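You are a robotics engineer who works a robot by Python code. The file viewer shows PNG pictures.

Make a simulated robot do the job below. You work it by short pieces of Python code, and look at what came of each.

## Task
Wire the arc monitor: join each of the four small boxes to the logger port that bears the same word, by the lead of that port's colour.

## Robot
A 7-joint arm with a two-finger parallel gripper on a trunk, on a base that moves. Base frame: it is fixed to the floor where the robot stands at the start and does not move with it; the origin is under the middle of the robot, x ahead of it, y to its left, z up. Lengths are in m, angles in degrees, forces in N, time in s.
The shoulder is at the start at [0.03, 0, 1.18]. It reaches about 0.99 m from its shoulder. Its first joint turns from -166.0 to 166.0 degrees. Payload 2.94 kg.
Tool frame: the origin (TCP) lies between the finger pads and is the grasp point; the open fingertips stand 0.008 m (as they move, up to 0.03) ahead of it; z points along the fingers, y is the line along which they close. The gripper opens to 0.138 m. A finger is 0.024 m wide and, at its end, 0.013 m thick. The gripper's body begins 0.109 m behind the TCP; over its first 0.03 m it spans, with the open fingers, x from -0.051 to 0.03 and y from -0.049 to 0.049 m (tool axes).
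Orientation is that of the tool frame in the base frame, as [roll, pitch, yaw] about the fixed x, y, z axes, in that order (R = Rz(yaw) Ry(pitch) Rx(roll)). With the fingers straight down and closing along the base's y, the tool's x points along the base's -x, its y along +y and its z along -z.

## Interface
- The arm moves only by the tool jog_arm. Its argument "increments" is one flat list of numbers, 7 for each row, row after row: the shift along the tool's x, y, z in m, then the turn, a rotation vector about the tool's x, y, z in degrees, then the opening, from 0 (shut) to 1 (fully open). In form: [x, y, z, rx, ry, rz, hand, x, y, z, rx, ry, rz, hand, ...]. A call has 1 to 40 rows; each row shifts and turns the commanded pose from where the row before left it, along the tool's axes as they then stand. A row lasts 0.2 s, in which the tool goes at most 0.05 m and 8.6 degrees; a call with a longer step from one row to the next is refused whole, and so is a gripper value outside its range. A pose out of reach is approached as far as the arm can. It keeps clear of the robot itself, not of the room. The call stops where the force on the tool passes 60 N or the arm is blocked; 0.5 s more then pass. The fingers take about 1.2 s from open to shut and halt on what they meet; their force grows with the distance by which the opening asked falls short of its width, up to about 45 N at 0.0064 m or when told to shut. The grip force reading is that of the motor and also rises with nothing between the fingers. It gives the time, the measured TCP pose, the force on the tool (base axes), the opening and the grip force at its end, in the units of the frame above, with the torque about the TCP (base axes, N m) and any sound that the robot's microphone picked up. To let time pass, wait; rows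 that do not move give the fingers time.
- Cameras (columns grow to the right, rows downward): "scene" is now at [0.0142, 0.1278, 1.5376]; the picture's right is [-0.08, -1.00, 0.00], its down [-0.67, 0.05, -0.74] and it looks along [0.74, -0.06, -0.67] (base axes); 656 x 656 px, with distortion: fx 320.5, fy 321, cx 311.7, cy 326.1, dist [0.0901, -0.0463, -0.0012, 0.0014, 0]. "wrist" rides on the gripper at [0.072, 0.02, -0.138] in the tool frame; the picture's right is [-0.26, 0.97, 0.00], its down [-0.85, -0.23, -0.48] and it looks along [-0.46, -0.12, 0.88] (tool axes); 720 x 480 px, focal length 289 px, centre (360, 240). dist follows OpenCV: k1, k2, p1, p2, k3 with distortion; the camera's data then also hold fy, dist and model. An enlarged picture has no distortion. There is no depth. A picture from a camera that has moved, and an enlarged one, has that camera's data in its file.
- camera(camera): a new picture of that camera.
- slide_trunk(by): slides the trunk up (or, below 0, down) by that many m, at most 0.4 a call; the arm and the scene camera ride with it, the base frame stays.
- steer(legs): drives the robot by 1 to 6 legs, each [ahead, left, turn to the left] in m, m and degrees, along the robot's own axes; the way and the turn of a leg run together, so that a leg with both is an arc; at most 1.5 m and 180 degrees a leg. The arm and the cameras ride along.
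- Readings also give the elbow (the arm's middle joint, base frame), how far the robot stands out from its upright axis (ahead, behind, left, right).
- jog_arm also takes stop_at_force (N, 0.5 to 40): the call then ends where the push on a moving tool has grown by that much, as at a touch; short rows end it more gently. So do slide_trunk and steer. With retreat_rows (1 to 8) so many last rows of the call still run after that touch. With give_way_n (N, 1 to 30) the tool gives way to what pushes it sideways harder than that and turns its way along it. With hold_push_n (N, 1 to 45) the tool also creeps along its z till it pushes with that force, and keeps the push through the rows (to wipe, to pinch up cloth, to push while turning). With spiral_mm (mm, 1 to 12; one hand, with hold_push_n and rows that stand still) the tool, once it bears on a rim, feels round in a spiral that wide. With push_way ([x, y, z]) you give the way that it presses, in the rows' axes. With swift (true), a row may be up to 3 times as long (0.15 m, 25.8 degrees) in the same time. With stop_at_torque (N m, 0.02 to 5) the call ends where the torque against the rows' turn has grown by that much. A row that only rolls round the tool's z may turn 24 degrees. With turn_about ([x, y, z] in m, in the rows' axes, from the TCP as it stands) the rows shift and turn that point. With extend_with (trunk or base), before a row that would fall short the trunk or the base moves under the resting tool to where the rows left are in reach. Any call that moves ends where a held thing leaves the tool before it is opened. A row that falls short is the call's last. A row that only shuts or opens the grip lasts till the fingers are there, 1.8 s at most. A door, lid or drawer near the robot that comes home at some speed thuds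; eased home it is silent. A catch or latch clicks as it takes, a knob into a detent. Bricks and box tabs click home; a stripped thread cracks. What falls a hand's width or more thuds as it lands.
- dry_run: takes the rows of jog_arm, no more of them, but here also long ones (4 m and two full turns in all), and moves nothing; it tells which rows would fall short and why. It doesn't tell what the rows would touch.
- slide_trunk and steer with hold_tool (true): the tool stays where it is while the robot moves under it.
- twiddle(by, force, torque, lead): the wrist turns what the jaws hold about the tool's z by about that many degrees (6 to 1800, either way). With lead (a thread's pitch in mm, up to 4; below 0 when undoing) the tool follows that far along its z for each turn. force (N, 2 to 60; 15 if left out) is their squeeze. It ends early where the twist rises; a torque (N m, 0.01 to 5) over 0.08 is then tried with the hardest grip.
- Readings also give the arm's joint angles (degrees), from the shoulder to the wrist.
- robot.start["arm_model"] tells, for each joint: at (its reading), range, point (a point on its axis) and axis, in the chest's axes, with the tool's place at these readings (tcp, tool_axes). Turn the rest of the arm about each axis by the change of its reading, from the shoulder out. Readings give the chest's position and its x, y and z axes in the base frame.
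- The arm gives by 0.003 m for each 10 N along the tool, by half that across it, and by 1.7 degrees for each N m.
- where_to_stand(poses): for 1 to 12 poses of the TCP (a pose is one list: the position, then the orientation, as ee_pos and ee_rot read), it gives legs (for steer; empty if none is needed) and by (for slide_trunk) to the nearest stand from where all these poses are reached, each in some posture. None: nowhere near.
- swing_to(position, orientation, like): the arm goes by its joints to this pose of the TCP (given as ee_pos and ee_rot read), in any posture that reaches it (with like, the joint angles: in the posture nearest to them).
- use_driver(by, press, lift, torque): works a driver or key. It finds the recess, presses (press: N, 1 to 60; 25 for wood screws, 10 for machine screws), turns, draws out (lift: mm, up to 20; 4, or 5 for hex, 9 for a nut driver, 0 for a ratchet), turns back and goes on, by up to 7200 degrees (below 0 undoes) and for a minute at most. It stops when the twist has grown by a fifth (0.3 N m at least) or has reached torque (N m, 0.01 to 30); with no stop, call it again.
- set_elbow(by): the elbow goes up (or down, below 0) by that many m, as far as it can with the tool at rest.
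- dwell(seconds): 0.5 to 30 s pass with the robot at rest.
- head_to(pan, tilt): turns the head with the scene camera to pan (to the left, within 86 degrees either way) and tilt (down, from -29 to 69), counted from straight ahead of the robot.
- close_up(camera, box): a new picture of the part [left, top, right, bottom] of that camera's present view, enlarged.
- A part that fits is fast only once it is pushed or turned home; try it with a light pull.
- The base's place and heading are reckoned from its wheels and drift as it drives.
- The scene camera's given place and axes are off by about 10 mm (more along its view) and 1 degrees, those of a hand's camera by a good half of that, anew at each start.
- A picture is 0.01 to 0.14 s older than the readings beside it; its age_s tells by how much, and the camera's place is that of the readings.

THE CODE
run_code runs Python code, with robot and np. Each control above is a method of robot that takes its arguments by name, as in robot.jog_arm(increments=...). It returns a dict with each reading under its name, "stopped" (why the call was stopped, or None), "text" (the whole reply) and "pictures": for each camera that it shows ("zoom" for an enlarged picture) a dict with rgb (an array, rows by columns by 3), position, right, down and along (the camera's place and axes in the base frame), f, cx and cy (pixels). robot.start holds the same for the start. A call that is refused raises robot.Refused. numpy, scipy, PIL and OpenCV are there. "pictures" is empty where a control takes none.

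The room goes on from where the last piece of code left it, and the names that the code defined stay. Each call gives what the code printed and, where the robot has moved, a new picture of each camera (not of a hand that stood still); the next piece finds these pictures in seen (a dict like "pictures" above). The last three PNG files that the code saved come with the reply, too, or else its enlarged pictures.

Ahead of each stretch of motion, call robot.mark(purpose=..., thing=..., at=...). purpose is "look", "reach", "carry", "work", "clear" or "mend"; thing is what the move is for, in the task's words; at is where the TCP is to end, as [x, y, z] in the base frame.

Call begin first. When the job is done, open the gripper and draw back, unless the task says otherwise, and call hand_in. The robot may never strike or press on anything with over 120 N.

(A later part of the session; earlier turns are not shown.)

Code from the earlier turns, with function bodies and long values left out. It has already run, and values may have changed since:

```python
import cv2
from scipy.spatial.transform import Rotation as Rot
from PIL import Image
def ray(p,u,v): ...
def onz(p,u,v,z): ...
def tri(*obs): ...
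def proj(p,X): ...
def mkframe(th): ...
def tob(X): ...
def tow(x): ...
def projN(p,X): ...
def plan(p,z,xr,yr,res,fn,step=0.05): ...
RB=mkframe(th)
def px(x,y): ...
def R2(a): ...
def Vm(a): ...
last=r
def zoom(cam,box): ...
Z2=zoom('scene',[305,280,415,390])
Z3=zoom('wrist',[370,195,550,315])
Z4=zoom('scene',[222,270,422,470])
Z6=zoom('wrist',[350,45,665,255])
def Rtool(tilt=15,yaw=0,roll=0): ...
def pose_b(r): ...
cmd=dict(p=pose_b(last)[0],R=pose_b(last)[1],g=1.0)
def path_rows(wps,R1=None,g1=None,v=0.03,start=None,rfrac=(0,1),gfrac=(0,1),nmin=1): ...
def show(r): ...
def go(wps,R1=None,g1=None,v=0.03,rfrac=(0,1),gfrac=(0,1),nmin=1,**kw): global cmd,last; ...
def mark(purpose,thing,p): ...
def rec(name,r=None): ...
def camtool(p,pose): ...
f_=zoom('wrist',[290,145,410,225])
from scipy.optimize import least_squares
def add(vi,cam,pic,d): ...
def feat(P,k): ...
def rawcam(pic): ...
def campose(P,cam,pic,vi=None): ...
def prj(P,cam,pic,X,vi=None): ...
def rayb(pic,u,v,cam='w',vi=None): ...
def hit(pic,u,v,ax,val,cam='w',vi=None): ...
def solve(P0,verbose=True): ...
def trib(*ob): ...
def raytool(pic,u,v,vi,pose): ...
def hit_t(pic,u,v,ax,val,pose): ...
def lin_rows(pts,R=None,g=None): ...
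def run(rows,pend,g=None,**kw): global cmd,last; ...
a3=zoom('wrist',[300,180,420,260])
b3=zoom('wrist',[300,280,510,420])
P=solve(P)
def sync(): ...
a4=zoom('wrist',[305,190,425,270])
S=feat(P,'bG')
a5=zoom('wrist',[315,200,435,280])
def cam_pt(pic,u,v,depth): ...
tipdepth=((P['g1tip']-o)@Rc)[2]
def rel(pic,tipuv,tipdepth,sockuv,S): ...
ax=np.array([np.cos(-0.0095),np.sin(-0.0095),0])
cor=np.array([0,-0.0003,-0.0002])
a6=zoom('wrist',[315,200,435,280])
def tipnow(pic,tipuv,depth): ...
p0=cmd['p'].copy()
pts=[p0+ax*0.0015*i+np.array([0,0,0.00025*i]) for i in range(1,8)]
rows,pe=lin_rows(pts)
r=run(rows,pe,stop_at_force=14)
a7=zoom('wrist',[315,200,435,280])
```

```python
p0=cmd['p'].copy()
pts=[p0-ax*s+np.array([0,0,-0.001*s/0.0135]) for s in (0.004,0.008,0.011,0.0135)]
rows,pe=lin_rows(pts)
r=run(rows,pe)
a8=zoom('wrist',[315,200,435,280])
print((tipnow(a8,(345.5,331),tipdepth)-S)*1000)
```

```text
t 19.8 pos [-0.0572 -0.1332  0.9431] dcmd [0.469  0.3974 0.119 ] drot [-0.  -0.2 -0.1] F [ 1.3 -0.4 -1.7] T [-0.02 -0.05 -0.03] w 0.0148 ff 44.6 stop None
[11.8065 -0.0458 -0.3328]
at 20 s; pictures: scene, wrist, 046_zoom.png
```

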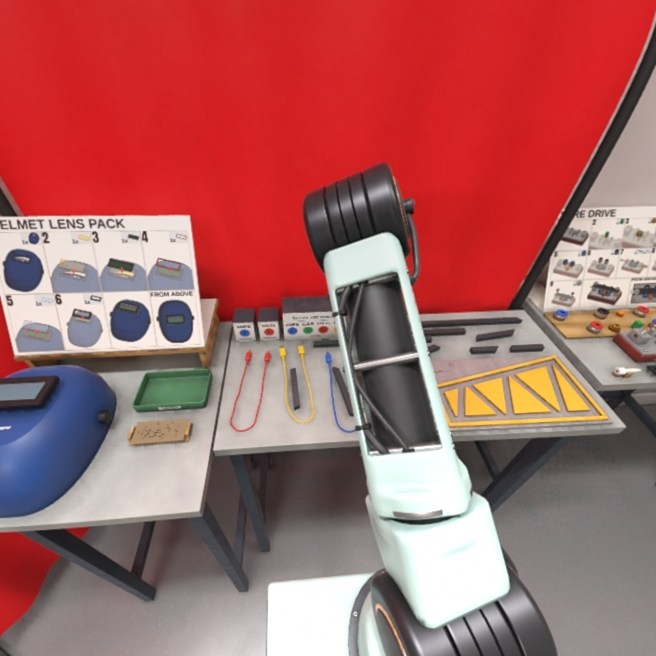

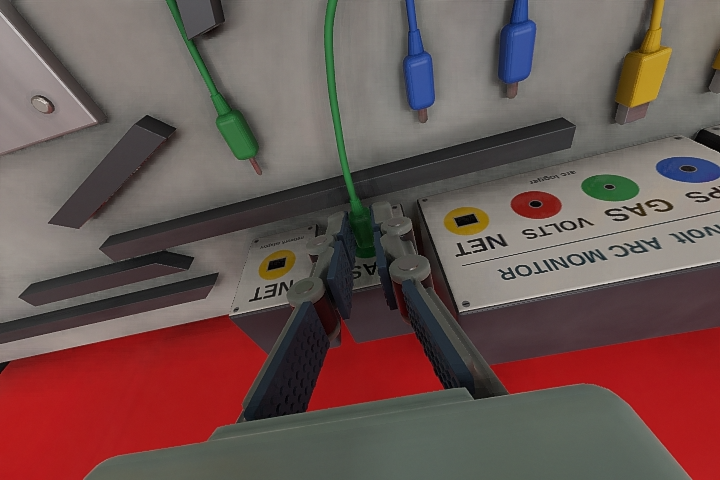

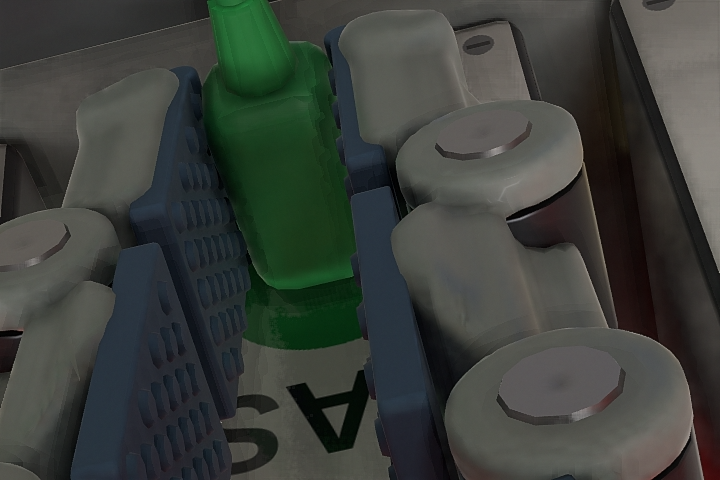

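```python
Wn=seen['wrist']
print('g2rel',hit(Wn,216,95,2,0.886),'before',hit(f_,91,241,2,0.886,'w',1))
print('g2tip',hit(Wn,259,173,2,0.886),'before',hit(Z3,114,215,2,0.886,'w',0))
def planw(pic,z,xr,yr,res,cam='w',vi=None,step=0.05):
    xs=np.arange(xr[1],xr[0],-res);ys=np.arange(yr[1],yr[0],-res)
    Y,X=np.meshgrid(ys,xs);G=np.stack([X,Y,np.full_like(X,z)],-1)
    uv=prj(P,cam,pic,G,vi).astype(np.float32)
    o,Rc=campose(P,cam,pic,vi);uv[((G-o)@Rc)[...,2]<0.01]=-10
    im=cv2.remap(np.ascontiguousarray(pic['rgb']),uv[...,0],uv[...,1],cv2.INTER_CUBIC)
    for x in np.arange(np.ceil(xr[0]/step)*step,xr[1],step):
        j=int(round((xr[1]-x)/res));cv2.line(im,(0,j),(8,j),(255,255,255),1);cv2.putText(im,'%.2f'%x,(10,j+4),0,0.35,(0,255,255),1)
    for y in np.arange(np.ceil(yr[0]/step)*step,yr[1],step):
        j=int(round((yr[1]-y)/res));cv2.line(im,(j,0),(j,8),(255,255,255),1);cv2.putText(im,'%.2f'%y,(j-14,20),0,0.35,(0,255,255),1)
    return im
def save(im,fn='p1.png'): Image.fromarray(im).save(fn)
M0=planw(Z4,0.886,(-0.37,0.0),(-0.3,0.26),0.0006,'s');save(M0,'p1.png')
save(planw(Z6,0.886,(-0.37,0.0),(-0.3,0.26),0.0006,'w',0),'p2.png')
save(planw(Wn,0.886,(-0.37,0.0),(-0.3,0.26),0.0006),'p3.png')
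```

```text
g2rel [-0.1346 -0.1903  0.886 ] before [-0.1349 -0.1909  0.886 ]
g2tip [-0.0853 -0.1913  0.886 ] before [-0.0839 -0.1916  0.886 ]
at 20 s; pictures: p1.png, p2.png, p3.png
```

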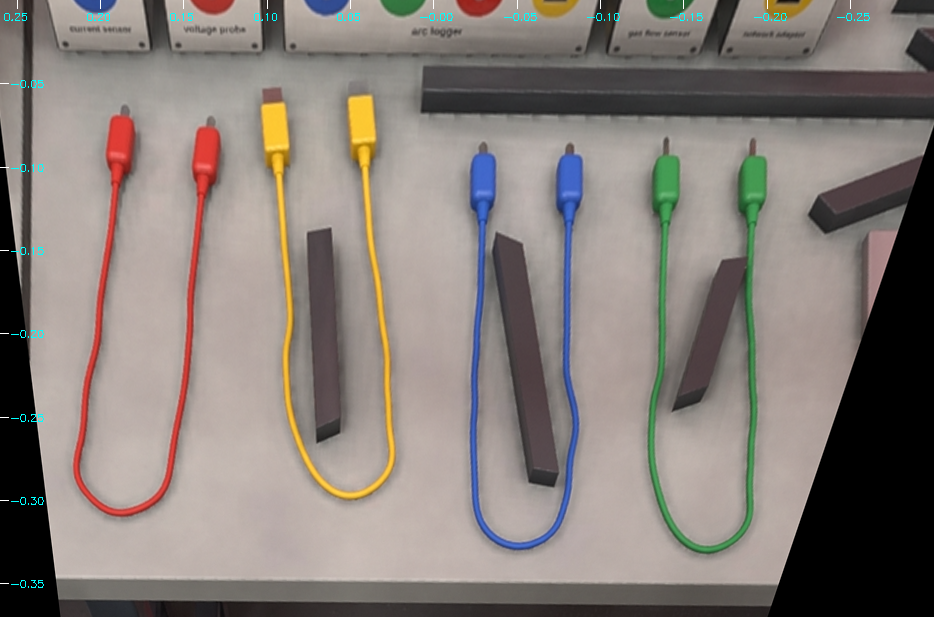

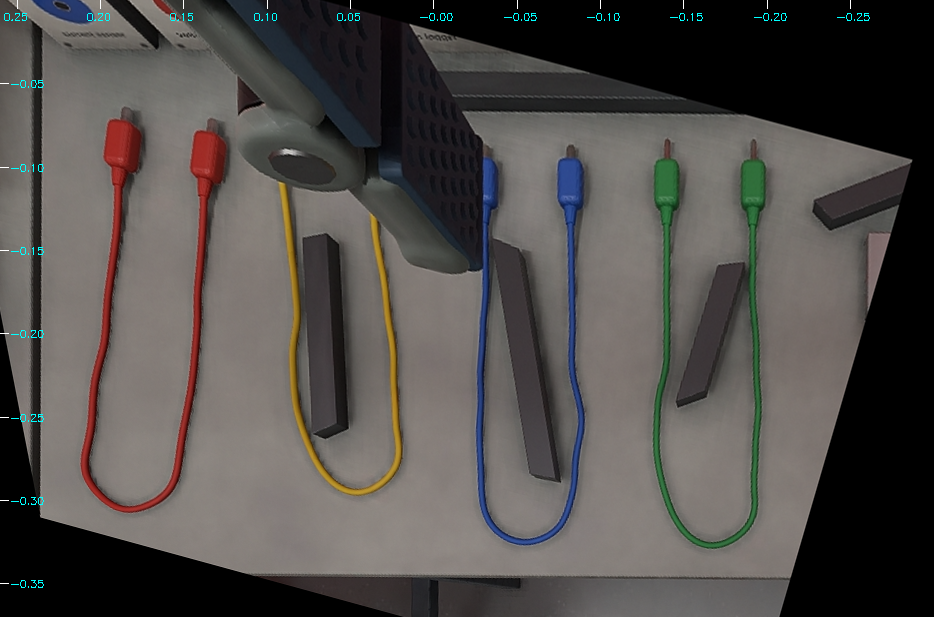

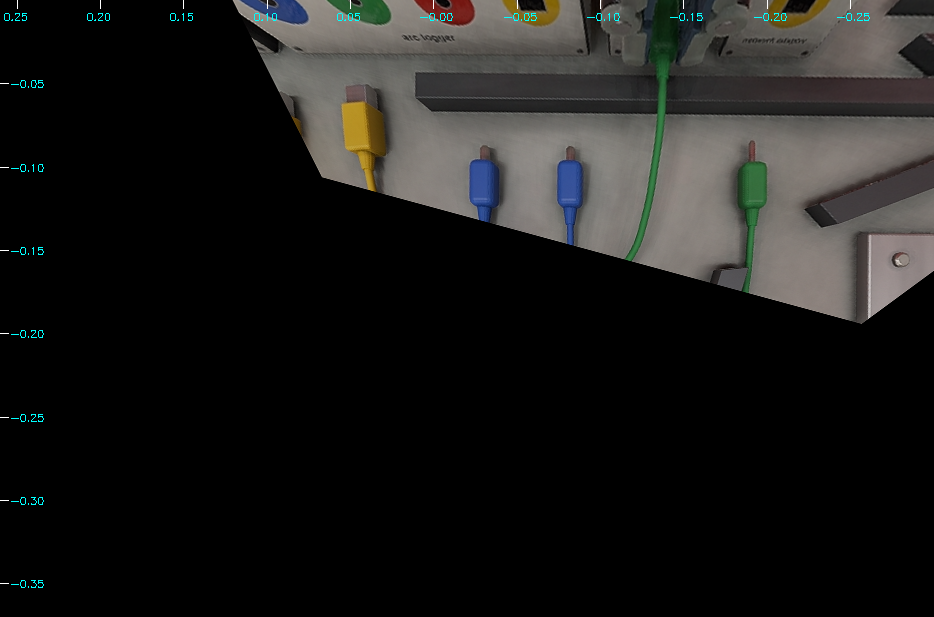

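```python
AM=robot.start['arm_model']
def fk(q,r=None):
    r=r or last
    T=np.eye(4);pts=[]
    for i in range(7):
        a_=np.array(AM['axis'][i]);a_=a_/np.linalg.norm(a_);p_=np.array(AM['point'][i])
        pts.append((T@np.r_[p_,1])[:3])
        Ri=Rot.from_rotvec(a_*np.radians(q[i]-AM['at'][i])).as_matrix();Ti=np.eye(4);Ti[:3,:3]=Ri;Ti[:3,3]=p_-Ri@p_
        T=T@Ti
    C=np.array(r['chest axes']).T;c0=np.array(r['chest position'])
    tcp=(T@np.r_[AM['tcp'],1])[:3];R=T[:3,:3]@np.array(AM['tool_axes']).T
    return tob(c0+C@tcp),RB.T@C@R,[tob(c0+C@p_) for p_ in pts]
qn=np.array(last['joint angles']);print(fk(qn)[0],pose_b(last)[0],fk(qn)[2][3])
def ik(p,R,q0,q3=None):
    def f(q):
        a_,b_,_=fk(q);e_=list((a_-p)*1000)+list(Rot.from_matrix(R.T@b_).as_rotvec(degrees=True)*5)+list((q-q0)*0.01)
        if q3 is not None: e_.append(q[2]-q3)
        return e_
    return least_squares(f,np.array(q0,float)).x
qa=ik(np.array([-0.075,-0.133,0.99]),Rtool(15),qn);print(qa)
for q3 in (15,25,35):
    qb=ik(np.array([-0.13,-0.192,0.99]),Rtool(15),[30,45,30,95,-40,40,35],q3);print(qb,fk(qb)[2][3])
    print(np.array([fk(qa+(qb-qa)*s)[0] for s in np.linspace(0,1,7)]))
    qq=qb
    for tg in ([-0.06,0.02,0.94],[-0.06,0.2,0.94]):
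        qq=ik(np.array(tg),Rtool(15),qq);print('  ',qq,fk(qq)[2][3])
```

```text
[-0.0586 -0.1325  0.9416] [-0.0572 -0.1332  0.9431] [-0.3926 -0.0038  1.3988]
[-16.2559  41.8263 -35.6206  92.3907  39.0102  42.3546 -36.1133]
[ 27.8202  32.1981  15.0088 101.9881  -7.1523  32.3839 -10.4933] [-0.4768 -0.1486  1.4659]
[[-0.075  -0.133   0.99  ]
 [-0.0951 -0.1484  0.9738]
 [-0.1109 -0.16    0.9648]
 [-0.1221 -0.1693  0.9624]
 [-0.1287 -0.1773  0.966 ]
 [-0.1311 -0.1847  0.9753]
 [-0.13   -0.192   0.99  ]]
   [ -3.3358  43.3916   6.26    90.0224 -11.6283  32.3343  16.3732] [-0.4039 -0.0343  1.4171]
   [-23.1533  50.323    2.9837  76.0288 -13.1456  40.7109  33.787 ] [-0.4012  0.0653  1.3824]
[ 35.3738  33.6943  25.0058 101.9893 -17.452   33.3412  -2.4224] [-0.483  -0.1726  1.4612]
[[-0.075  -0.133   0.99  ]
 [-0.0999 -0.1486  0.9673]
 [-0.1189 -0.1596  0.9547]
 [-0.1309 -0.1682  0.9513]
 [-0.1363 -0.1758  0.9564]
 [-0.1356 -0.1836  0.9693]
 [-0.13   -0.192   0.99  ]]
   [  3.2284  44.275   15.7497  90.0236 -23.2328  33.7613  24.6876] [-0.4003 -0.06    1.4136]
   [-16.9995  50.9975  13.1728  76.0303 -24.6104  42.3102  40.8319] [-0.39    0.0416  1.3795]
[ 42.6543  36.1008  35.0026 101.9903 -27.9953  35.2504   5.6501] [-0.4893 -0.1985  1.4532]
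[[-0.075  -0.133   0.99  ]
 [-0.1059 -0.1481  0.9595]
 [-0.1288 -0.1579  0.9427]
 [-0.1421 -0.1652  0.938 ]
 [-0.1458 -0.1724  0.9445]
 [-0.1411 -0.1811  0.9618]
 [-0.13   -0.192   0.99  ]]
   [  9.9941  46.0956  25.7894  90.0248 -34.9341  36.3268  32.7032] [-0.3962 -0.0879  1.4062]
   [-10.7323  52.6465  23.8439  76.0317 -36.1221  45.01    47.4962] [-0.3781  0.0166  1.3723]
at 20 s; pictures: none, as the robot has not moved
```

```python
GO=0.029/0.138
p0=cmd['p'].copy()
up=np.array([-0.082,-0.135,1.015])
mark('clear','green lead, plug in the GAS box',up)
rows=[0,0,0,0,0,0,GO]
cmd['g']=GO
r2_,c_=path_rows([p0+[-0.007,0,0.025],up],v=0.03);rows+=r2_
r=run(rows,up)
qa=np.array(last['joint angles'])
hov=np.array([-0.135,-0.192,0.995])
qb=ik(hov,Rtool(15),[45,36,38,102,-30,36,8],38);print(qb)
tr=np.array([fk(qa+(qb-qa)*s)[0] for s in np.linspace(0,1,7)]);print(tr)
def worldpose(p,R): return [float(x) for x in tow(p)],[float(x) for x in Rot.from_matrix(RB@R).as_euler('xyz',degrees=True)]
if tr[:,2].min()>0.945:
    mark('reach','green lead, plug for the GAS port',[-0.125,-0.192,0.912])
    wp,wo=worldpose(hov,Rtool(15))
    last=robot.swing_to(position=wp,orientation=wo,like=[float(x) for x in qb]);cmd['p']=hov;show(last);print(last['joint angles'])
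```

```text
t 21.8 pos [-0.0829 -0.1346  1.0139] dcmd [-0.9374  0.4208 -1.1   ] drot [-0.  -0.3 -0.1] F [ 1.1 -0.2  0.8] T [-0.    0.01  0.  ] w 0.0287 ff 0.0 stop None
[ 45.1592  35.8875  38.     102.8159 -30.1001  36.0172   7.2271]
[[-0.0838 -0.1348  1.0137]
 [-0.1153 -0.1508  0.977 ]
 [-0.1388 -0.1607  0.9551]
 [-0.1522 -0.1677  0.9464]
 [-0.1551 -0.1741  0.9501]
 [-0.1486 -0.1818  0.9662]
 [-0.135  -0.192   0.995 ]]
t 24.5 pos [-0.135  -0.1926  0.9951] dcmd [-0.0255 -0.5978  0.1   ] drot [ 0.19  0.2  -0.15] F [-0.  -0.2  0.4] T [-0.01 -0.   -0.02] w 0.0287 ff 0.1 stop None
[45.2, 35.9, 38.1, 102.7, -30.1, 36.3, 7.5]
at 25 s; pictures: scene, wrist
```

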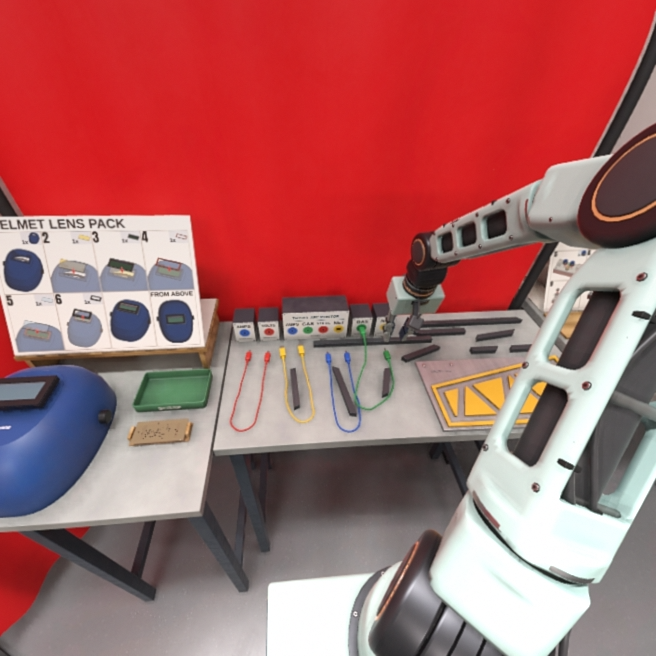

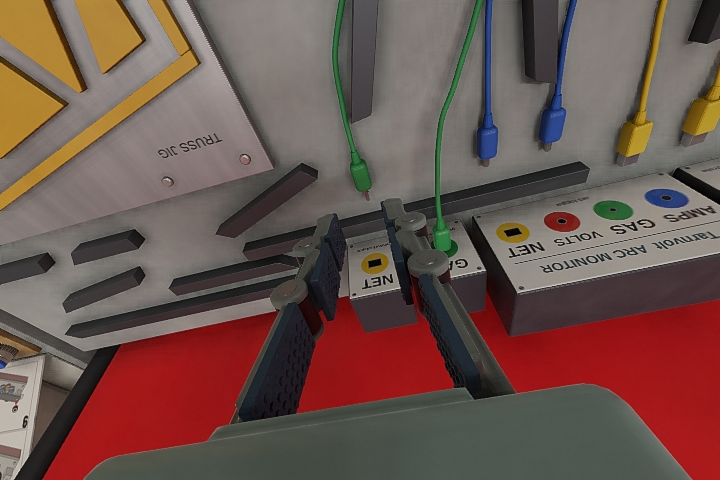

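```python
v6=rec('v6')
Zs=zoom('scene',[222,270,422,470]);Zg=zoom('scene',[315,305,425,415])
a9=zoom('wrist',[320,140,530,280])
save(planw(Zs,0.886,(-0.37,0.0),(-0.3,0.26),0.0006,'s'),'p1.png');save(Zg['rgb'],'p2.png');save(a9['rgb'],'p3.png')
```

```text
at 25 s; pictures: p1.png, p2.png, p3.png
```

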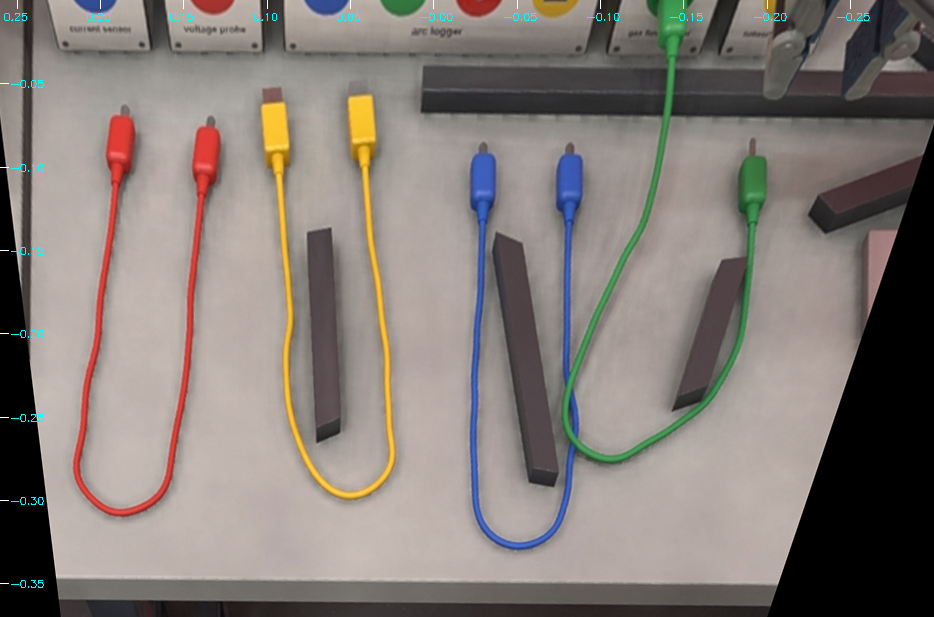

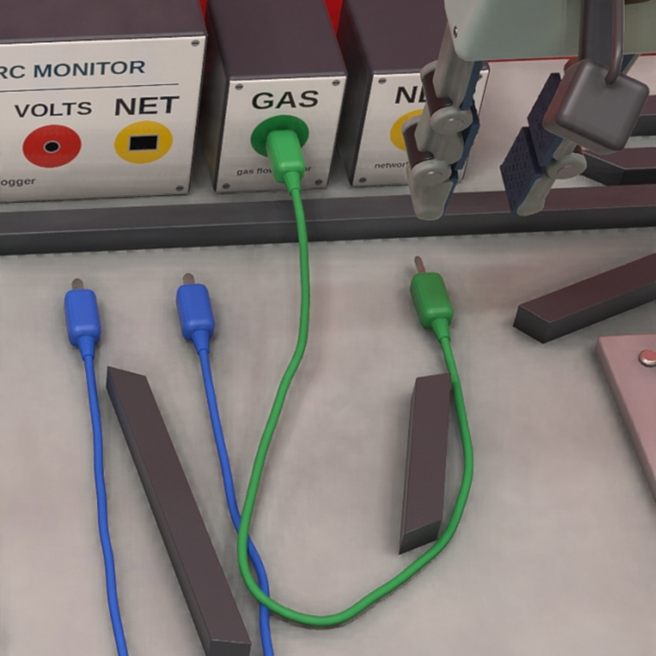

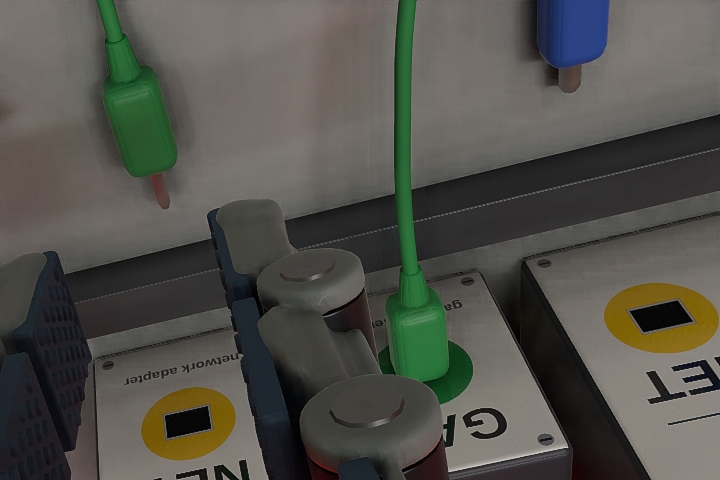

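```python
add(4,'w',a9,dict(bN=(188.5,423),bN_br=(107.5,365),lN=(661,317.5),l_br=(544,263.5),bG_bl=(468,281),bG_tl=(545.5,439.5)))
P=solve(P,False)
W6=seen['wrist']
sc=np.array([(294,192),(303,240),(306,300),(301,352),(283,388),(262,450),(247,510),(243,560),(256,595),(290,617),(330,621),(380,596),(440,552),(460,510),(469,455),(460,390),(446,338)],float)
def curve3(pic_w,ptsw,pic_s,ptss,vi=None):
    ss=np.concatenate([np.linspace(ptss[i],ptss[i+1],20) for i in range(len(ptss)-1)])
    for u,v in ptsw:
        o,d_=rayb(pic_w,u,v,'w',vi);zs=np.arange(0.875,1.1,0.0005);X=o+d_*((zs-o[2])/d_[2])[:,None]
        uv=prj(P,'s',pic_s,X);dd=np.linalg.norm(uv[:,None]-ss[None],axis=2).min(1);i=dd.argmin();print(X[i],round(dd[i],1))
curve3(W6,[(439,215),(437,180),(439,140),(447,105),(462,60),(478,5)],Zg,sc[:9],4)
print('g2',hit(a9,163.5,202,2,0.886,'w',4),hit(a9,116,38,2,0.886,'w',4), trib((a9,163.5,202,'w',4),(Zg,419,260,'s',0)))
```

```text
[-0.0687 -0.133   0.914 ] 0.2
[-0.102  -0.1307  0.9095] 0.4
[-0.1328 -0.125   0.9035] 0.6
[-0.1559 -0.1168  0.901 ] 0.1
[-0.1795 -0.1033  0.894 ] 0.6
[-0.2056 -0.0914  0.8895] 0.3
g2 [-0.0853 -0.1917  0.886 ] [-0.135  -0.1911  0.886 ] (array([-0.086 , -0.1916,  0.887 ]), [0.0, 0.0])
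at 25 s; pictures: none, as the robot has not moved
```

```python
def shut():
    return run([0,0,0,0,0,0,0.0],cmd['p'])
HB=[305,190,425,270]
g2tip=np.array([-0.0853,-0.1917,0.886])
r=go([g2tip+[-0.0405,0.0001,0.0268]],v=0.025)
h0=zoom('wrist',HB)
r=shut()
h1=zoom('wrist',HB)
print(prj(P,'w',h0,g2tip),prj(P,'w',h1,g2tip))
```

```text
t 26.0 pos [-0.1275 -0.1919  0.9131] dcmd [-1.728 -0.314  0.3  ] drot [ 0.19  0.2  -0.15] F [-0.5  0.9  0.2] T [0.   0.   0.02] w 0.0287 ff 0.0 stop None
t 26.7 pos [-0.1274 -0.192   0.9131] dcmd [-1.6455 -0.3705  0.3   ] drot [ 0.19  0.2  -0.15] F [0.6 0.2 0.3] T [0.05 0.02 0.03] w 0.0154 ff 44.3 stop None
[409.4835 385.2566] [409.5625 385.5512]
at 27 s; pictures: scene, wrist, 055_zoom.png, 057_zoom.png
```

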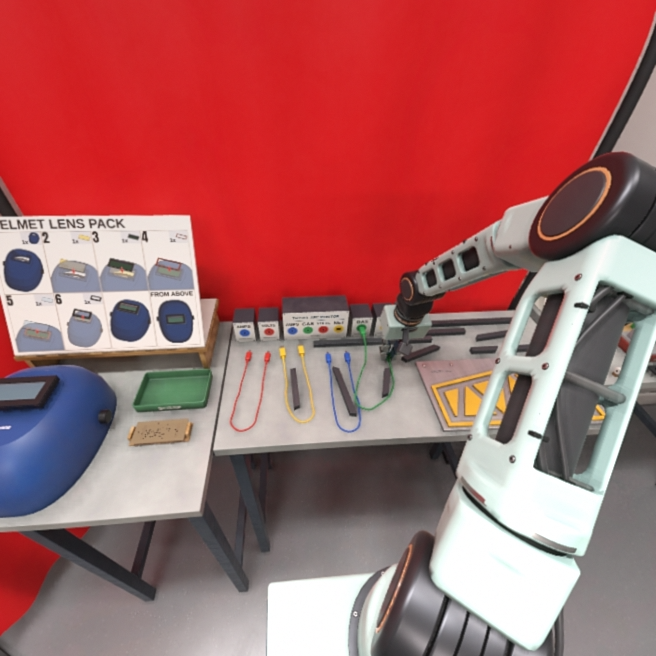

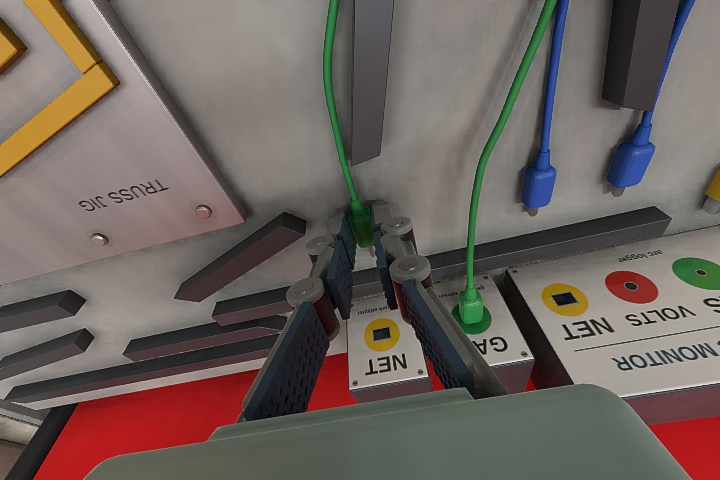

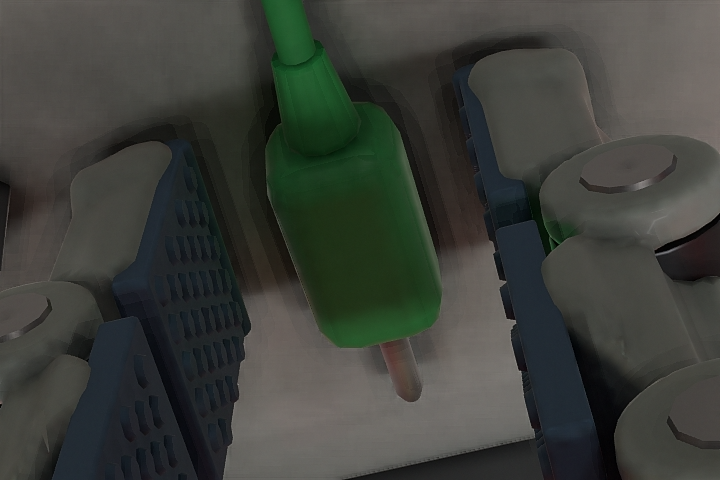

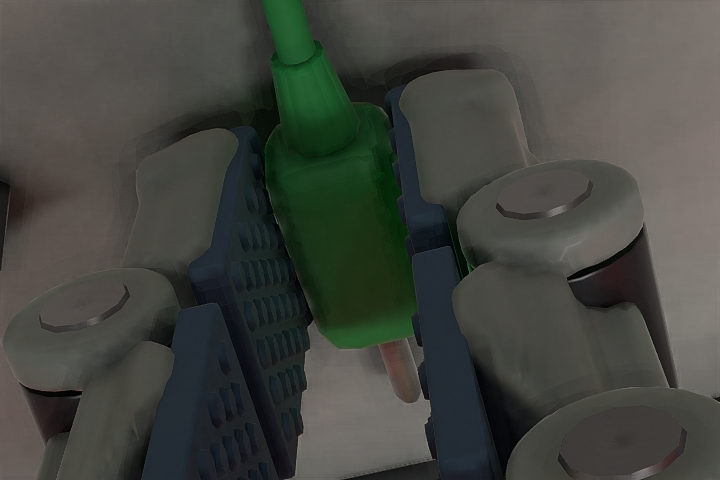

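```python
def holdinfo(pic,u,v,z):
    T=hit(pic,u,v,2,z);o,Rc=campose(P,'w',pic);c_=(T-o)@Rc
    p,R=pose_b(last)
    return dict(cam=c_,off=T-p,depth=c_[2])
H=holdinfo(h1,407,391,0.886);print(H)
S=feat(P,'lG');tgt=S+[-0.007,0,0]-H['off'];print(tgt)
mark('carry','green lead, plug to the GAS port',tgt+[0.019,0,0])
r=go([[-0.138,-0.188,0.985],[-0.15,-0.14,1.02],[-0.145,-0.06,1.015]],v=0.025)
Zs=zoom('scene',[260,285,420,445])
```

```text
{'cam': array([0.0092, 0.0108, 0.2064]), 'off': array([ 0.0429, -0.0002, -0.0271]), 'depth': np.float64(0.20639345943637682)}
[-0.077   0.0208  0.9437]
t 29.4 pos [-0.1446 -0.0591  1.0154] dcmd [0.3946 0.8534 0.4   ] drot [ 0.1   0.2  -0.07] F [0.4 0.4 0. ] T [-0.03 -0.01  0.02] w 0.0154 ff 44.2 stop None
at 29 s; pictures: scene, wrist, 060_zoom.png
```

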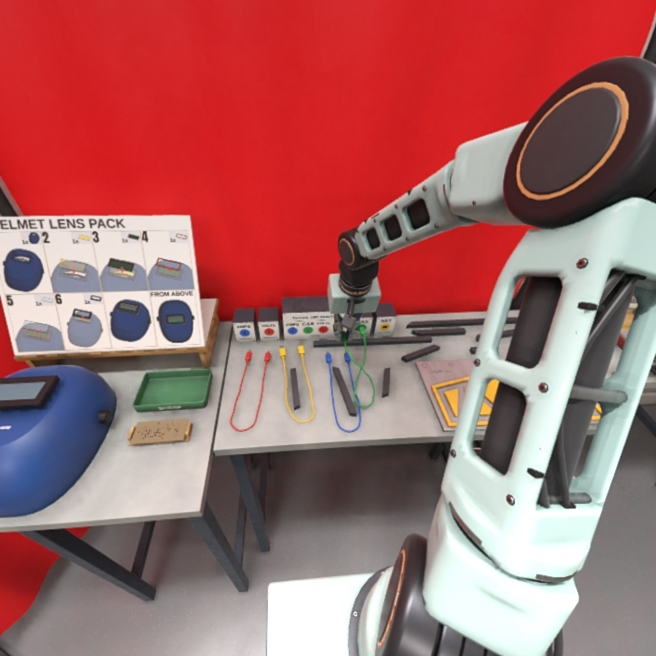

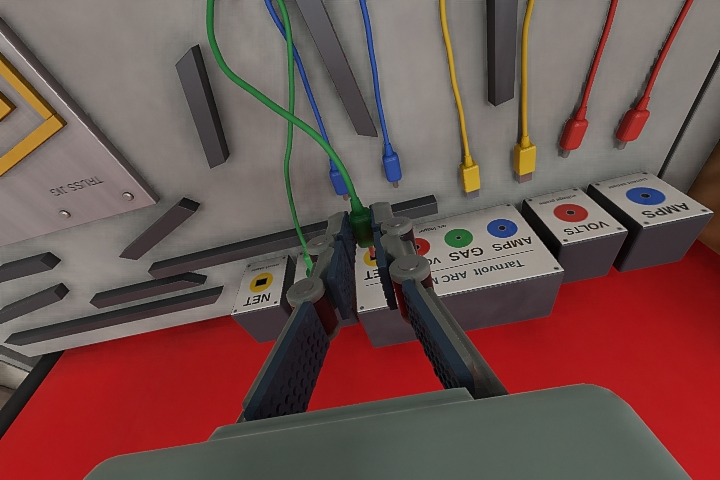

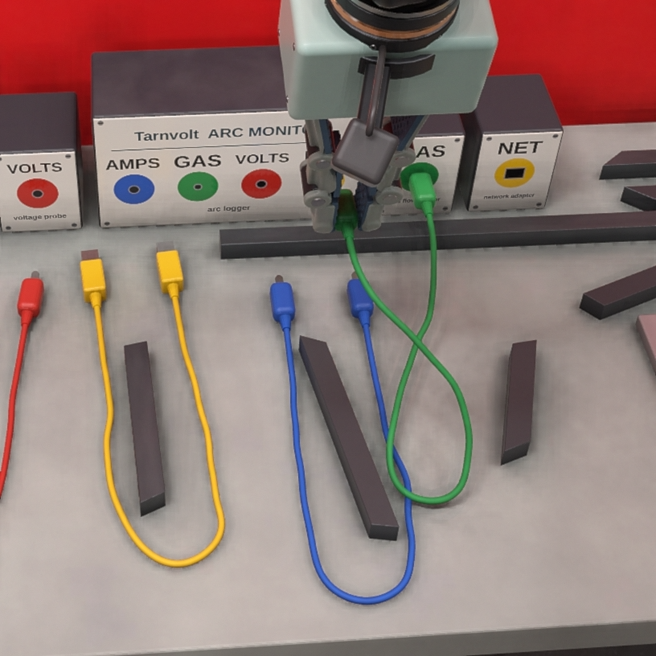

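```python
v7=rec('v7')
k1=zoom('wrist',[510,165,720,305]);k2=zoom('wrist',[440,95,665,245])
for k in ['bA','bA_bl','bA_br','bA_tl','bA_tr','bV','bV_bl','bV_br','bV_tl','bV_tr','l_bl','l_tl']: print(k,prj(P,'w',k1,feat(P,k)).round(1))
r=go([[-0.13,0.0,0.99],tgt+[-0.022,0,0.006],tgt],v=0.02)
h2=zoom('wrist',[315,200,435,280])
print(prj(P,'w',h2,S))
```

```text
bA [458.  106.1]
bA_bl [458.1  28. ]
bA_br [294.9  67. ]
bA_tl [659.4 155.9]
bA_tr [461.1 199.2]
bV [202.5 163.8]
bV_bl [219.7  84.3]
bV_br [ 65.6 120.7]
bV_tl [370.2 218.4]
bV_tr [185.  258.4]
l_bl [ -9.  137.9]
l_tl [154.1 354.7]
t 31.9 pos [-0.0779  0.0201  0.9426] dcmd [-0.8786 -0.6613 -1.0704] drot [-0.  -0.2 -0.2] F [ 0.1 -0.1  0.7] T [-0.    0.01  0.02] w 0.0154 ff 44.5 stop None
[367.5602 373.4998]
at 32 s; pictures: scene, wrist, 062_zoom.png, 063_zoom.png, 065_zoom.png
```

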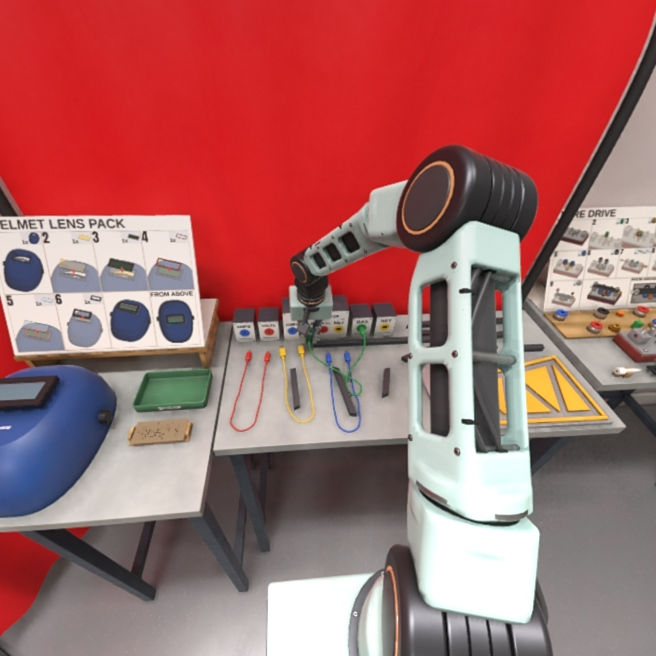

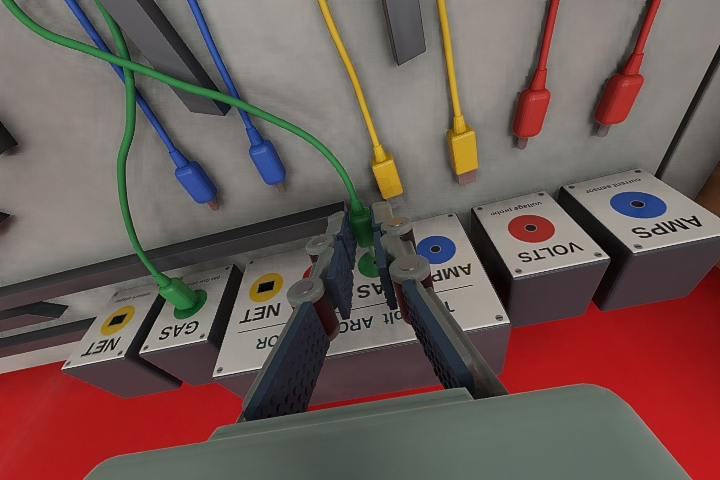

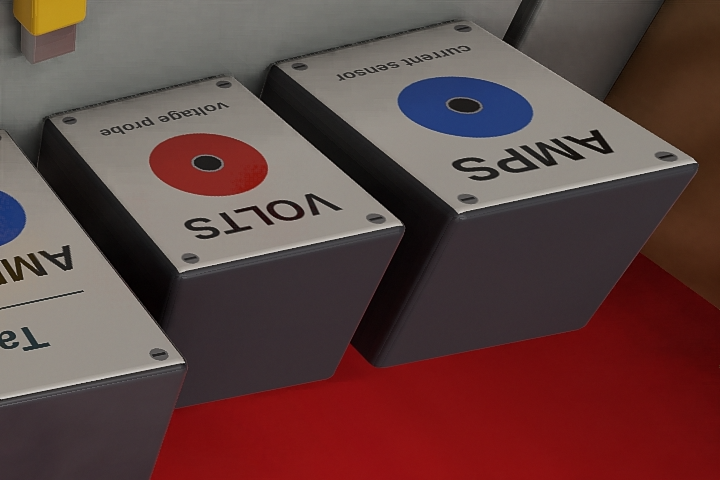

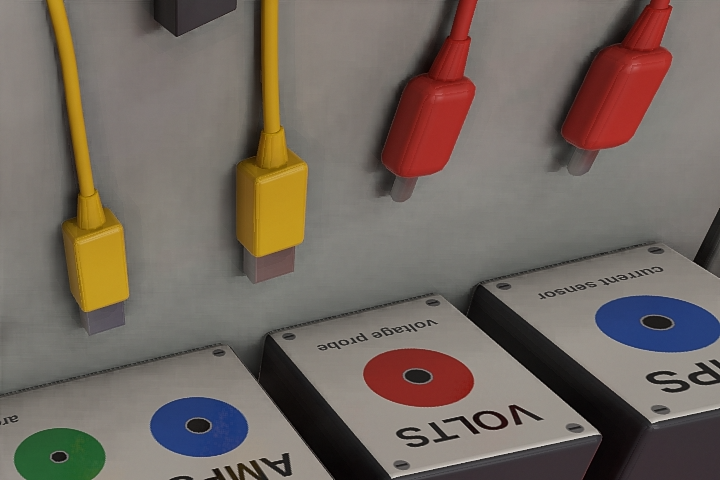

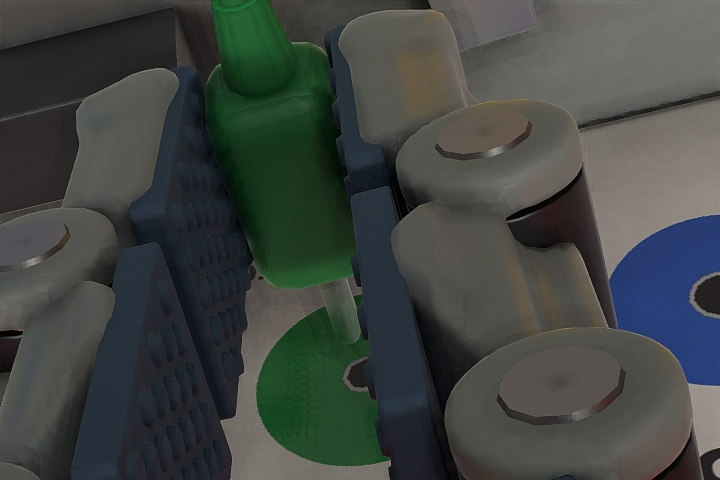

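```python
add(5,'w',k1,dict(bA=(463,105.5),bA_bl=(463,28),bA_br=(299.5,66.5),bA_tl=(666,156),bA_tr=(466.5,199),bV=(207.5,163.5),bV_bl=(223.5,84),bV_br=(69.5,120.5),bV_tl=(375.5,218.5),bV_tr=(190,258.5),l_tl=(158.5,354)))
add(5,'w',k2,dict(lA=(198.5,425.5),lG=(59.5,457),l_bl=(218.5,352.5)))
P=solve(P,True)
HUE=dict(G=(45,90),A=(100,125),V=(170,190),N=(15,35))
def ringfit(pic,key,Rr=None,dbg=None):
    S=feat(P,key);res=0.0001;n=220
    yy,zz=np.meshgrid(np.arange(n,-n,-1)*res,np.arange(n,-n,-1)*res)
    G=S+np.stack([0.0095*yy,yy,zz],-1);uv=prj(P,'w',pic,G).astype(np.float32)
    im=cv2.remap(np.ascontiguousarray(pic['rgb']),uv[...,0],uv[...,1],cv2.INTER_LINEAR)
    f=cv2.GaussianBlur(im,(0,0),1.2).astype(np.float32)+1
    ch=dict(G=(f[...,1]-f[...,0])/f.sum(-1),A=(f[...,2]-f[...,0])/f.sum(-1),V=(f[...,0]-f[...,1])/f.sum(-1),N=(f[...,0]-f[...,2])/f.sum(-1))[key[1]]
    pts=[]
    from scipy.ndimage import map_coordinates as mc
    rr=np.arange(100,185.)
    for a_ in np.radians(np.arange(0,360,3)):
        x,y=n+rr*np.cos(a_),n+rr*np.sin(a_);c_=mc(ch,[y,x],order=1);br=mc(f.mean(-1),[y,x],order=1)
        g_=c_[:-6]-c_[6:];i=g_.argmax()
        if g_[i]>0.12 and br[i+6]>br[i]*1.15 and i>0: pts.append((x[i+3],y[i+3]))
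    pts=np.array(pts)
    s=least_squares(lambda t:np.r_[np.hypot(pts[:,0]-t[0],pts[:,1]-t[1])-t[2],(t[2]-Rr/res)*3 if Rr else 0],[n,n,142],loss='cauchy',f_scale=1.5)
    t=s.x;inl=(np.abs(s.fun[:-1])<3).sum()
    if dbg:
        for p_ in pts: cv2.circle(im,(int(p_[0]),int(p_[1])),1,(255,255,255),-1)
        cv2.circle(im,(int(t[0]),int(t[1])),int(t[2]),(255,0,255),1);cv2.circle(im,(int(t[0]),int(t[1])),2,(255,0,255),-1);save(im,dbg)
    dS=np.array([0,(n-t[0])*res,(n-t[1])*res]);print('ring',key,'seen-model mm',dS*1000,'R',round(t[2]*res*1000,2),'inliers',inl,'of',len(pts))
    return S+dS
ringfit(b3,'bG');ringfit(a5,'bG');ringfit(k1,'bA');ringfit(k1,'bV');ringfit(a9,'lN')
Sx=ringfit(h2,'lG',dbg='p1.png')
def tipw(pic,H):
    o,Rc=campose(P,'w',pic);return o+Rc@H['cam']
H=holdinfo(h1,407,391,0.886)
print((tipw(h2,H)-Sx)*1000, P['g1tip'])
```

```text
rms 0.5237209251380321 [(0, 'bG_br', array([ 1.5, -2.4])), (1, 'bA_tr', array([3.6, 0.8]))]
wt [ 0.0009  0.0007 -0.003 ] +- [0.0037 0.0032 0.003 ]
wr [ 0.0083 -0.0072 -0.0021] +- [0.0018 0.0022 0.0025]
st [ 0.0051 -0.0037 -0.0045] +- [0.0045 0.0044 0.0035]
sr [-0.0045  0.0086 -0.0035] +- [0.004  0.0037 0.0022]
bA [-0.0264  0.1987 -0.0036] +- [0.003  0.0039 0.0059]
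bV [-0.0269  0.1309 -0.0066] +- [0.0029 0.0038 0.0056]
l [-0.0282 -0.0011 -0.0092] +- [0.0029 0.0038 0.0035]
bG [-0.0293 -0.1331  0.0008] +- [0.0028 0.0038 0.0078]
bN [-0.03   -0.2011 -0.0155] +- [0.0029 0.0038 0.0082]
geo [ 0.9156  0.023  -0.0319  0.033   0.044   0.086   0.0611  0.0001] +- [0.0032 0.0001 0.0002 0.0002 0.0001 0.0002 0.0003 0.0002]
g1tip [-0.0853 -0.1396  0.8852] +- [0.003  0.0038 0.0034]
g1rel [-0.1359 -0.139   0.8862] +- [0.0031 0.0038 0.0035]
ring bG seen-model mm [ 0.     -0.2178  0.0944] R 13.93 inliers 120 of 120
ring bG seen-model mm [ 0.      0.1569 -0.2706] R 13.93 inliers 59 of 60
ring bA seen-model mm [0.     0.7574 0.1951] R 13.91 inliers 120 of 120
ring bV seen-model mm [0.     0.6921 0.0641] R 13.92 inliers 120 of 120
ring lN seen-model mm [ 0.     -0.5926 -0.5229] R 13.9 inliers 116 of 116
ring lG seen-model mm [ 0.     -0.6726  0.2342] R 13.98 inliers 57 of 57
[-10.5955  -0.1099   2.2147] [-0.0853 -0.1396  0.8852]
at 32 s; pictures: p1.png
```

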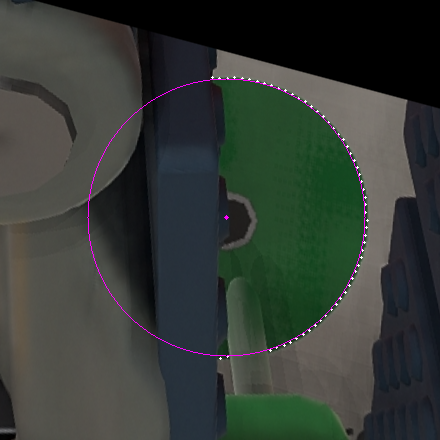

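```python
import io,contextlib
KEYS=['bA','bV','lA','lG','lV','lN','bG','bN']
def ringq(pic,key,Rr=0.01392):
    buf=io.StringIO()
    try:
        with contextlib.redirect_stdout(buf): X=ringfit(pic,key,Rr)
    except Exception as ex: return None,0
    inl=int(buf.getvalue().split('inliers')[1].split()[0]);return X,inl
def locate(verbose=True):
    full=robot.camera(camera='wrist')['pictures']['wrist'];ob=[]
    for k in KEYS:
        u,v=prj(P,'w',full,feat(P,k))
        if not(15<u<705 and 15<v<400): continue
        l=int(np.clip(u-60,0,600));t=int(np.clip(v-40,0,400));z=zoom('wrist',[l,t,l+120,t+80])
        X,inl=ringq(z,k)
        if inl>=40: ob.append((k,prj(P,'w',full,X),inl))
    o0,R0=campose(P,'w',full)
    def res(x):
        o=o0+x[:3];Rc=Rot.from_rotvec(x[3:]).as_matrix()@R0;out=[]
        for k,uv,inl in ob:
            d=(feat(P,k)-o)@Rc;out+=list((np.array([full['cx']+full['f']*d[0]/d[2],full['cy']+full['f']*d[1]/d[2]])-uv)/(0.12*120/inl))
        return np.r_[out,x[:3]/0.0008,x[3:]/np.radians(0.15)]
    s=least_squares(res,np.zeros(6),x_scale=0.001,loss='soft_l1',f_scale=2)
    sd=np.sqrt(np.diag(np.linalg.inv(s.jac.T@s.jac)))
    if verbose: print('locate',[(k,i) for k,_,i in ob],'dx mm',(s.x[:3]*1000).round(2),'deg',np.degrees(s.x[3:]).round(2),'sd',(sd[:3]*1000).round(2),'res',s.fun[:-6].round(1))
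    return o0+s.x[:3],Rot.from_rotvec(s.x[3:]).as_matrix()@R0
oc,Rc=locate()
# plug in hand: same picture geometry as the first green plug
o4,R4=campose(P,'w',a4);dep4=((P['g1tip']-o4)@R4)[2];print('depth g1',dep4,'g2',holdinfo(h1,407,391,P['g1tip'][2])['depth'])
o8,R8=campose(P,'w',a8);print('seated g1',(o8+R8@cam_pt(a4,405,391,dep4)-ringq(a8,'bG')[0])*1000,ringq(a8,'bG')[1])
o8,R8=campose(P,'w',a5);print('pre g1',(o8+R8@cam_pt(a4,405,391,dep4)-ringq(a5,'bG')[0])*1000)
print('now',(oc+Rc@cam_pt(h1,407,391,dep4)-feat(P,'lG'))*1000)
print(camtool(h2,pose_b(last))[0])
save(np.zeros((8,8,3),np.uint8))
```

```text
locate [('bA', 120), ('bV', 120), ('lA', 92), ('lG', 57), ('lN', 120), ('bG', 95), ('bN', 120)] dx mm [ 0.4   0.77 -0.49] deg [ 0.04  0.01 -0.11] sd [0.32 0.17 0.35] res [-0.2 -0.4 -0.1  0.5  0.3  0.1  0.4 -0.1  0.1  0.  -0.1  0.4 -0.1 -0.5]
depth g1 0.20635040171404767 g2 0.20665417371583714
seated g1 [11.7141 -1.6573 -0.7019] 13
pre g1 [-7.7187 -0.099   0.2772]
now [-9.6514 -0.2775  1.3198]
[ 0.072   0.0193 -0.1398]
at 32 s; pictures: p1.png
```

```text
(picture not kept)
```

```python
def fb(r=None): return RB.T@np.array((r or last)['contact_force'])
def enter(err,depth=0.004,thing=''):
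    # err: tip minus socket. go in until the tip is 'depth' inside
    p0=cmd['p'].copy();L=-err[0]+depth;n=int(np.ceil(L/0.002))
    cor=np.array([0,-err[1],-err[2]])
    mark('work',thing,p0+cor+ax*(L+0.008))
    pts=[p0+cor*min(1,i/2)+ax*L*i/n for i in range(1,n+1)]
    rows,pe=lin_rows(pts);r=run(rows,pe,stop_at_force=7)
    if r['stopped']: sync()
    return r
def home(L=0.020,F=20):
    p0=cmd['p'].copy();n=int(np.ceil(L/0.002))
    pts=[p0+(ax*L+[0,0,0.001])*i/n for i in range(1,n+1)]
    rows,pe=lin_rows(pts);r=run(rows,pe,stop_at_force=F)
    return r
r=enter(np.array([-0.00965,-0.0003,0.0011]),thing='green lead, push the plug into the GAS port')
h3=zoom('wrist',[315,200,435,280])
if not r['stopped'] and fb()[0]>-4:
    r=home(0.018)
    h4=zoom('wrist',[315,200,435,280])
```

```text
t 33.5 pos [-0.0662  0.0201  0.9443] dcmd [-2.8781 -0.8096  1.7296] drot [ 0.1  -0.   -0.07] F [-4.2 -0.1  0.4] T [-0.03  0.14  0.02] w 0.0154 ff 44.7 stop None
at 34 s; pictures: scene, wrist, 077_zoom.png
```

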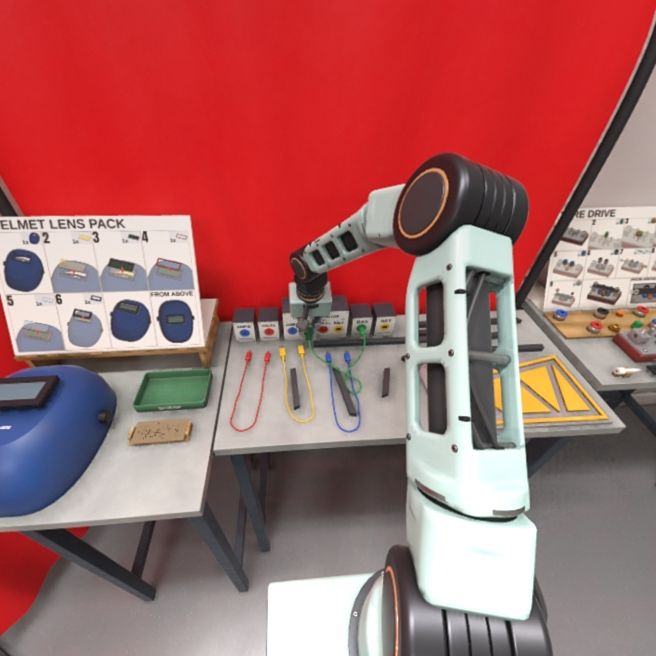

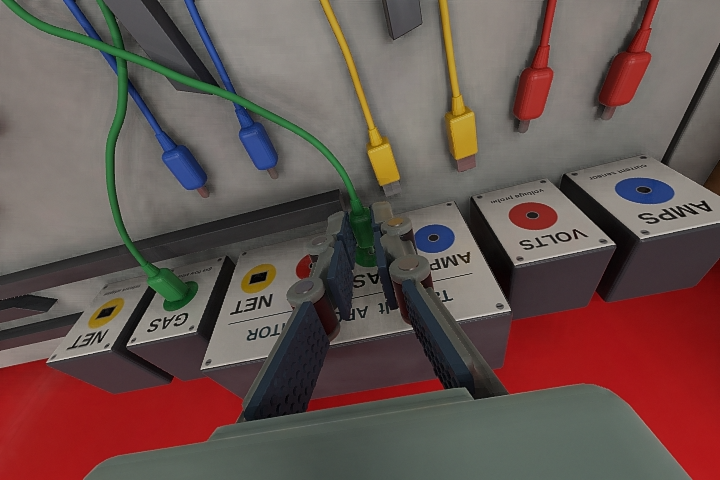

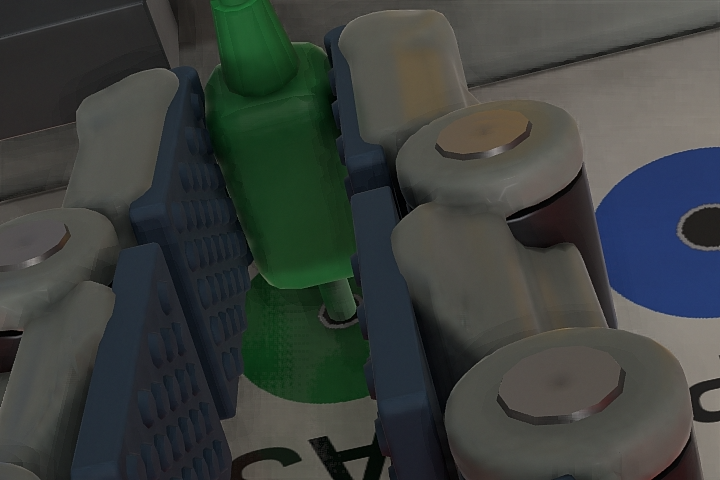

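```python
def heard(r): return 'snap' in r['text'] or 'click' in r['text']
def relax(pull=0.0025):
    # take the push off, and pull lightly
    p,_=pose_b(last);F=fb()
    if last['stopped']: cmd['p']=p+ax*(-F[0]*0.00057)
    tg=p-ax*pull;p0=cmd['p'].copy();tg[2]=p[2]-0.0005
    pts=[p0+(tg-p0)*s for s in (0.3,0.6,0.85,1)]
    rows,pe=lin_rows(pts);return run(rows,pe)
r=home(0.019)
h4=zoom('wrist',[315,200,435,280])
if heard(r) and not r['stopped']:
    r=relax();h5=zoom('wrist',[315,200,435,280])
```

```text
t 36.2 pos [-0.0567  0.0213  0.9451] dcmd [-12.3772   0.5014   1.5296] drot [-0.19  0.8  -0.35] F [-5.3 -1.1  0.8] T [-0.03  0.04 -0.02] w 0.0154 ff 44.6 stop stopped in row 10: the force on the tool changed by as much as was asked; the commanded pose now lies on the row's line, as far along as the tool got
   > heard: snap
at 36 s; pictures: scene, wrist, 080_zoom.png
```

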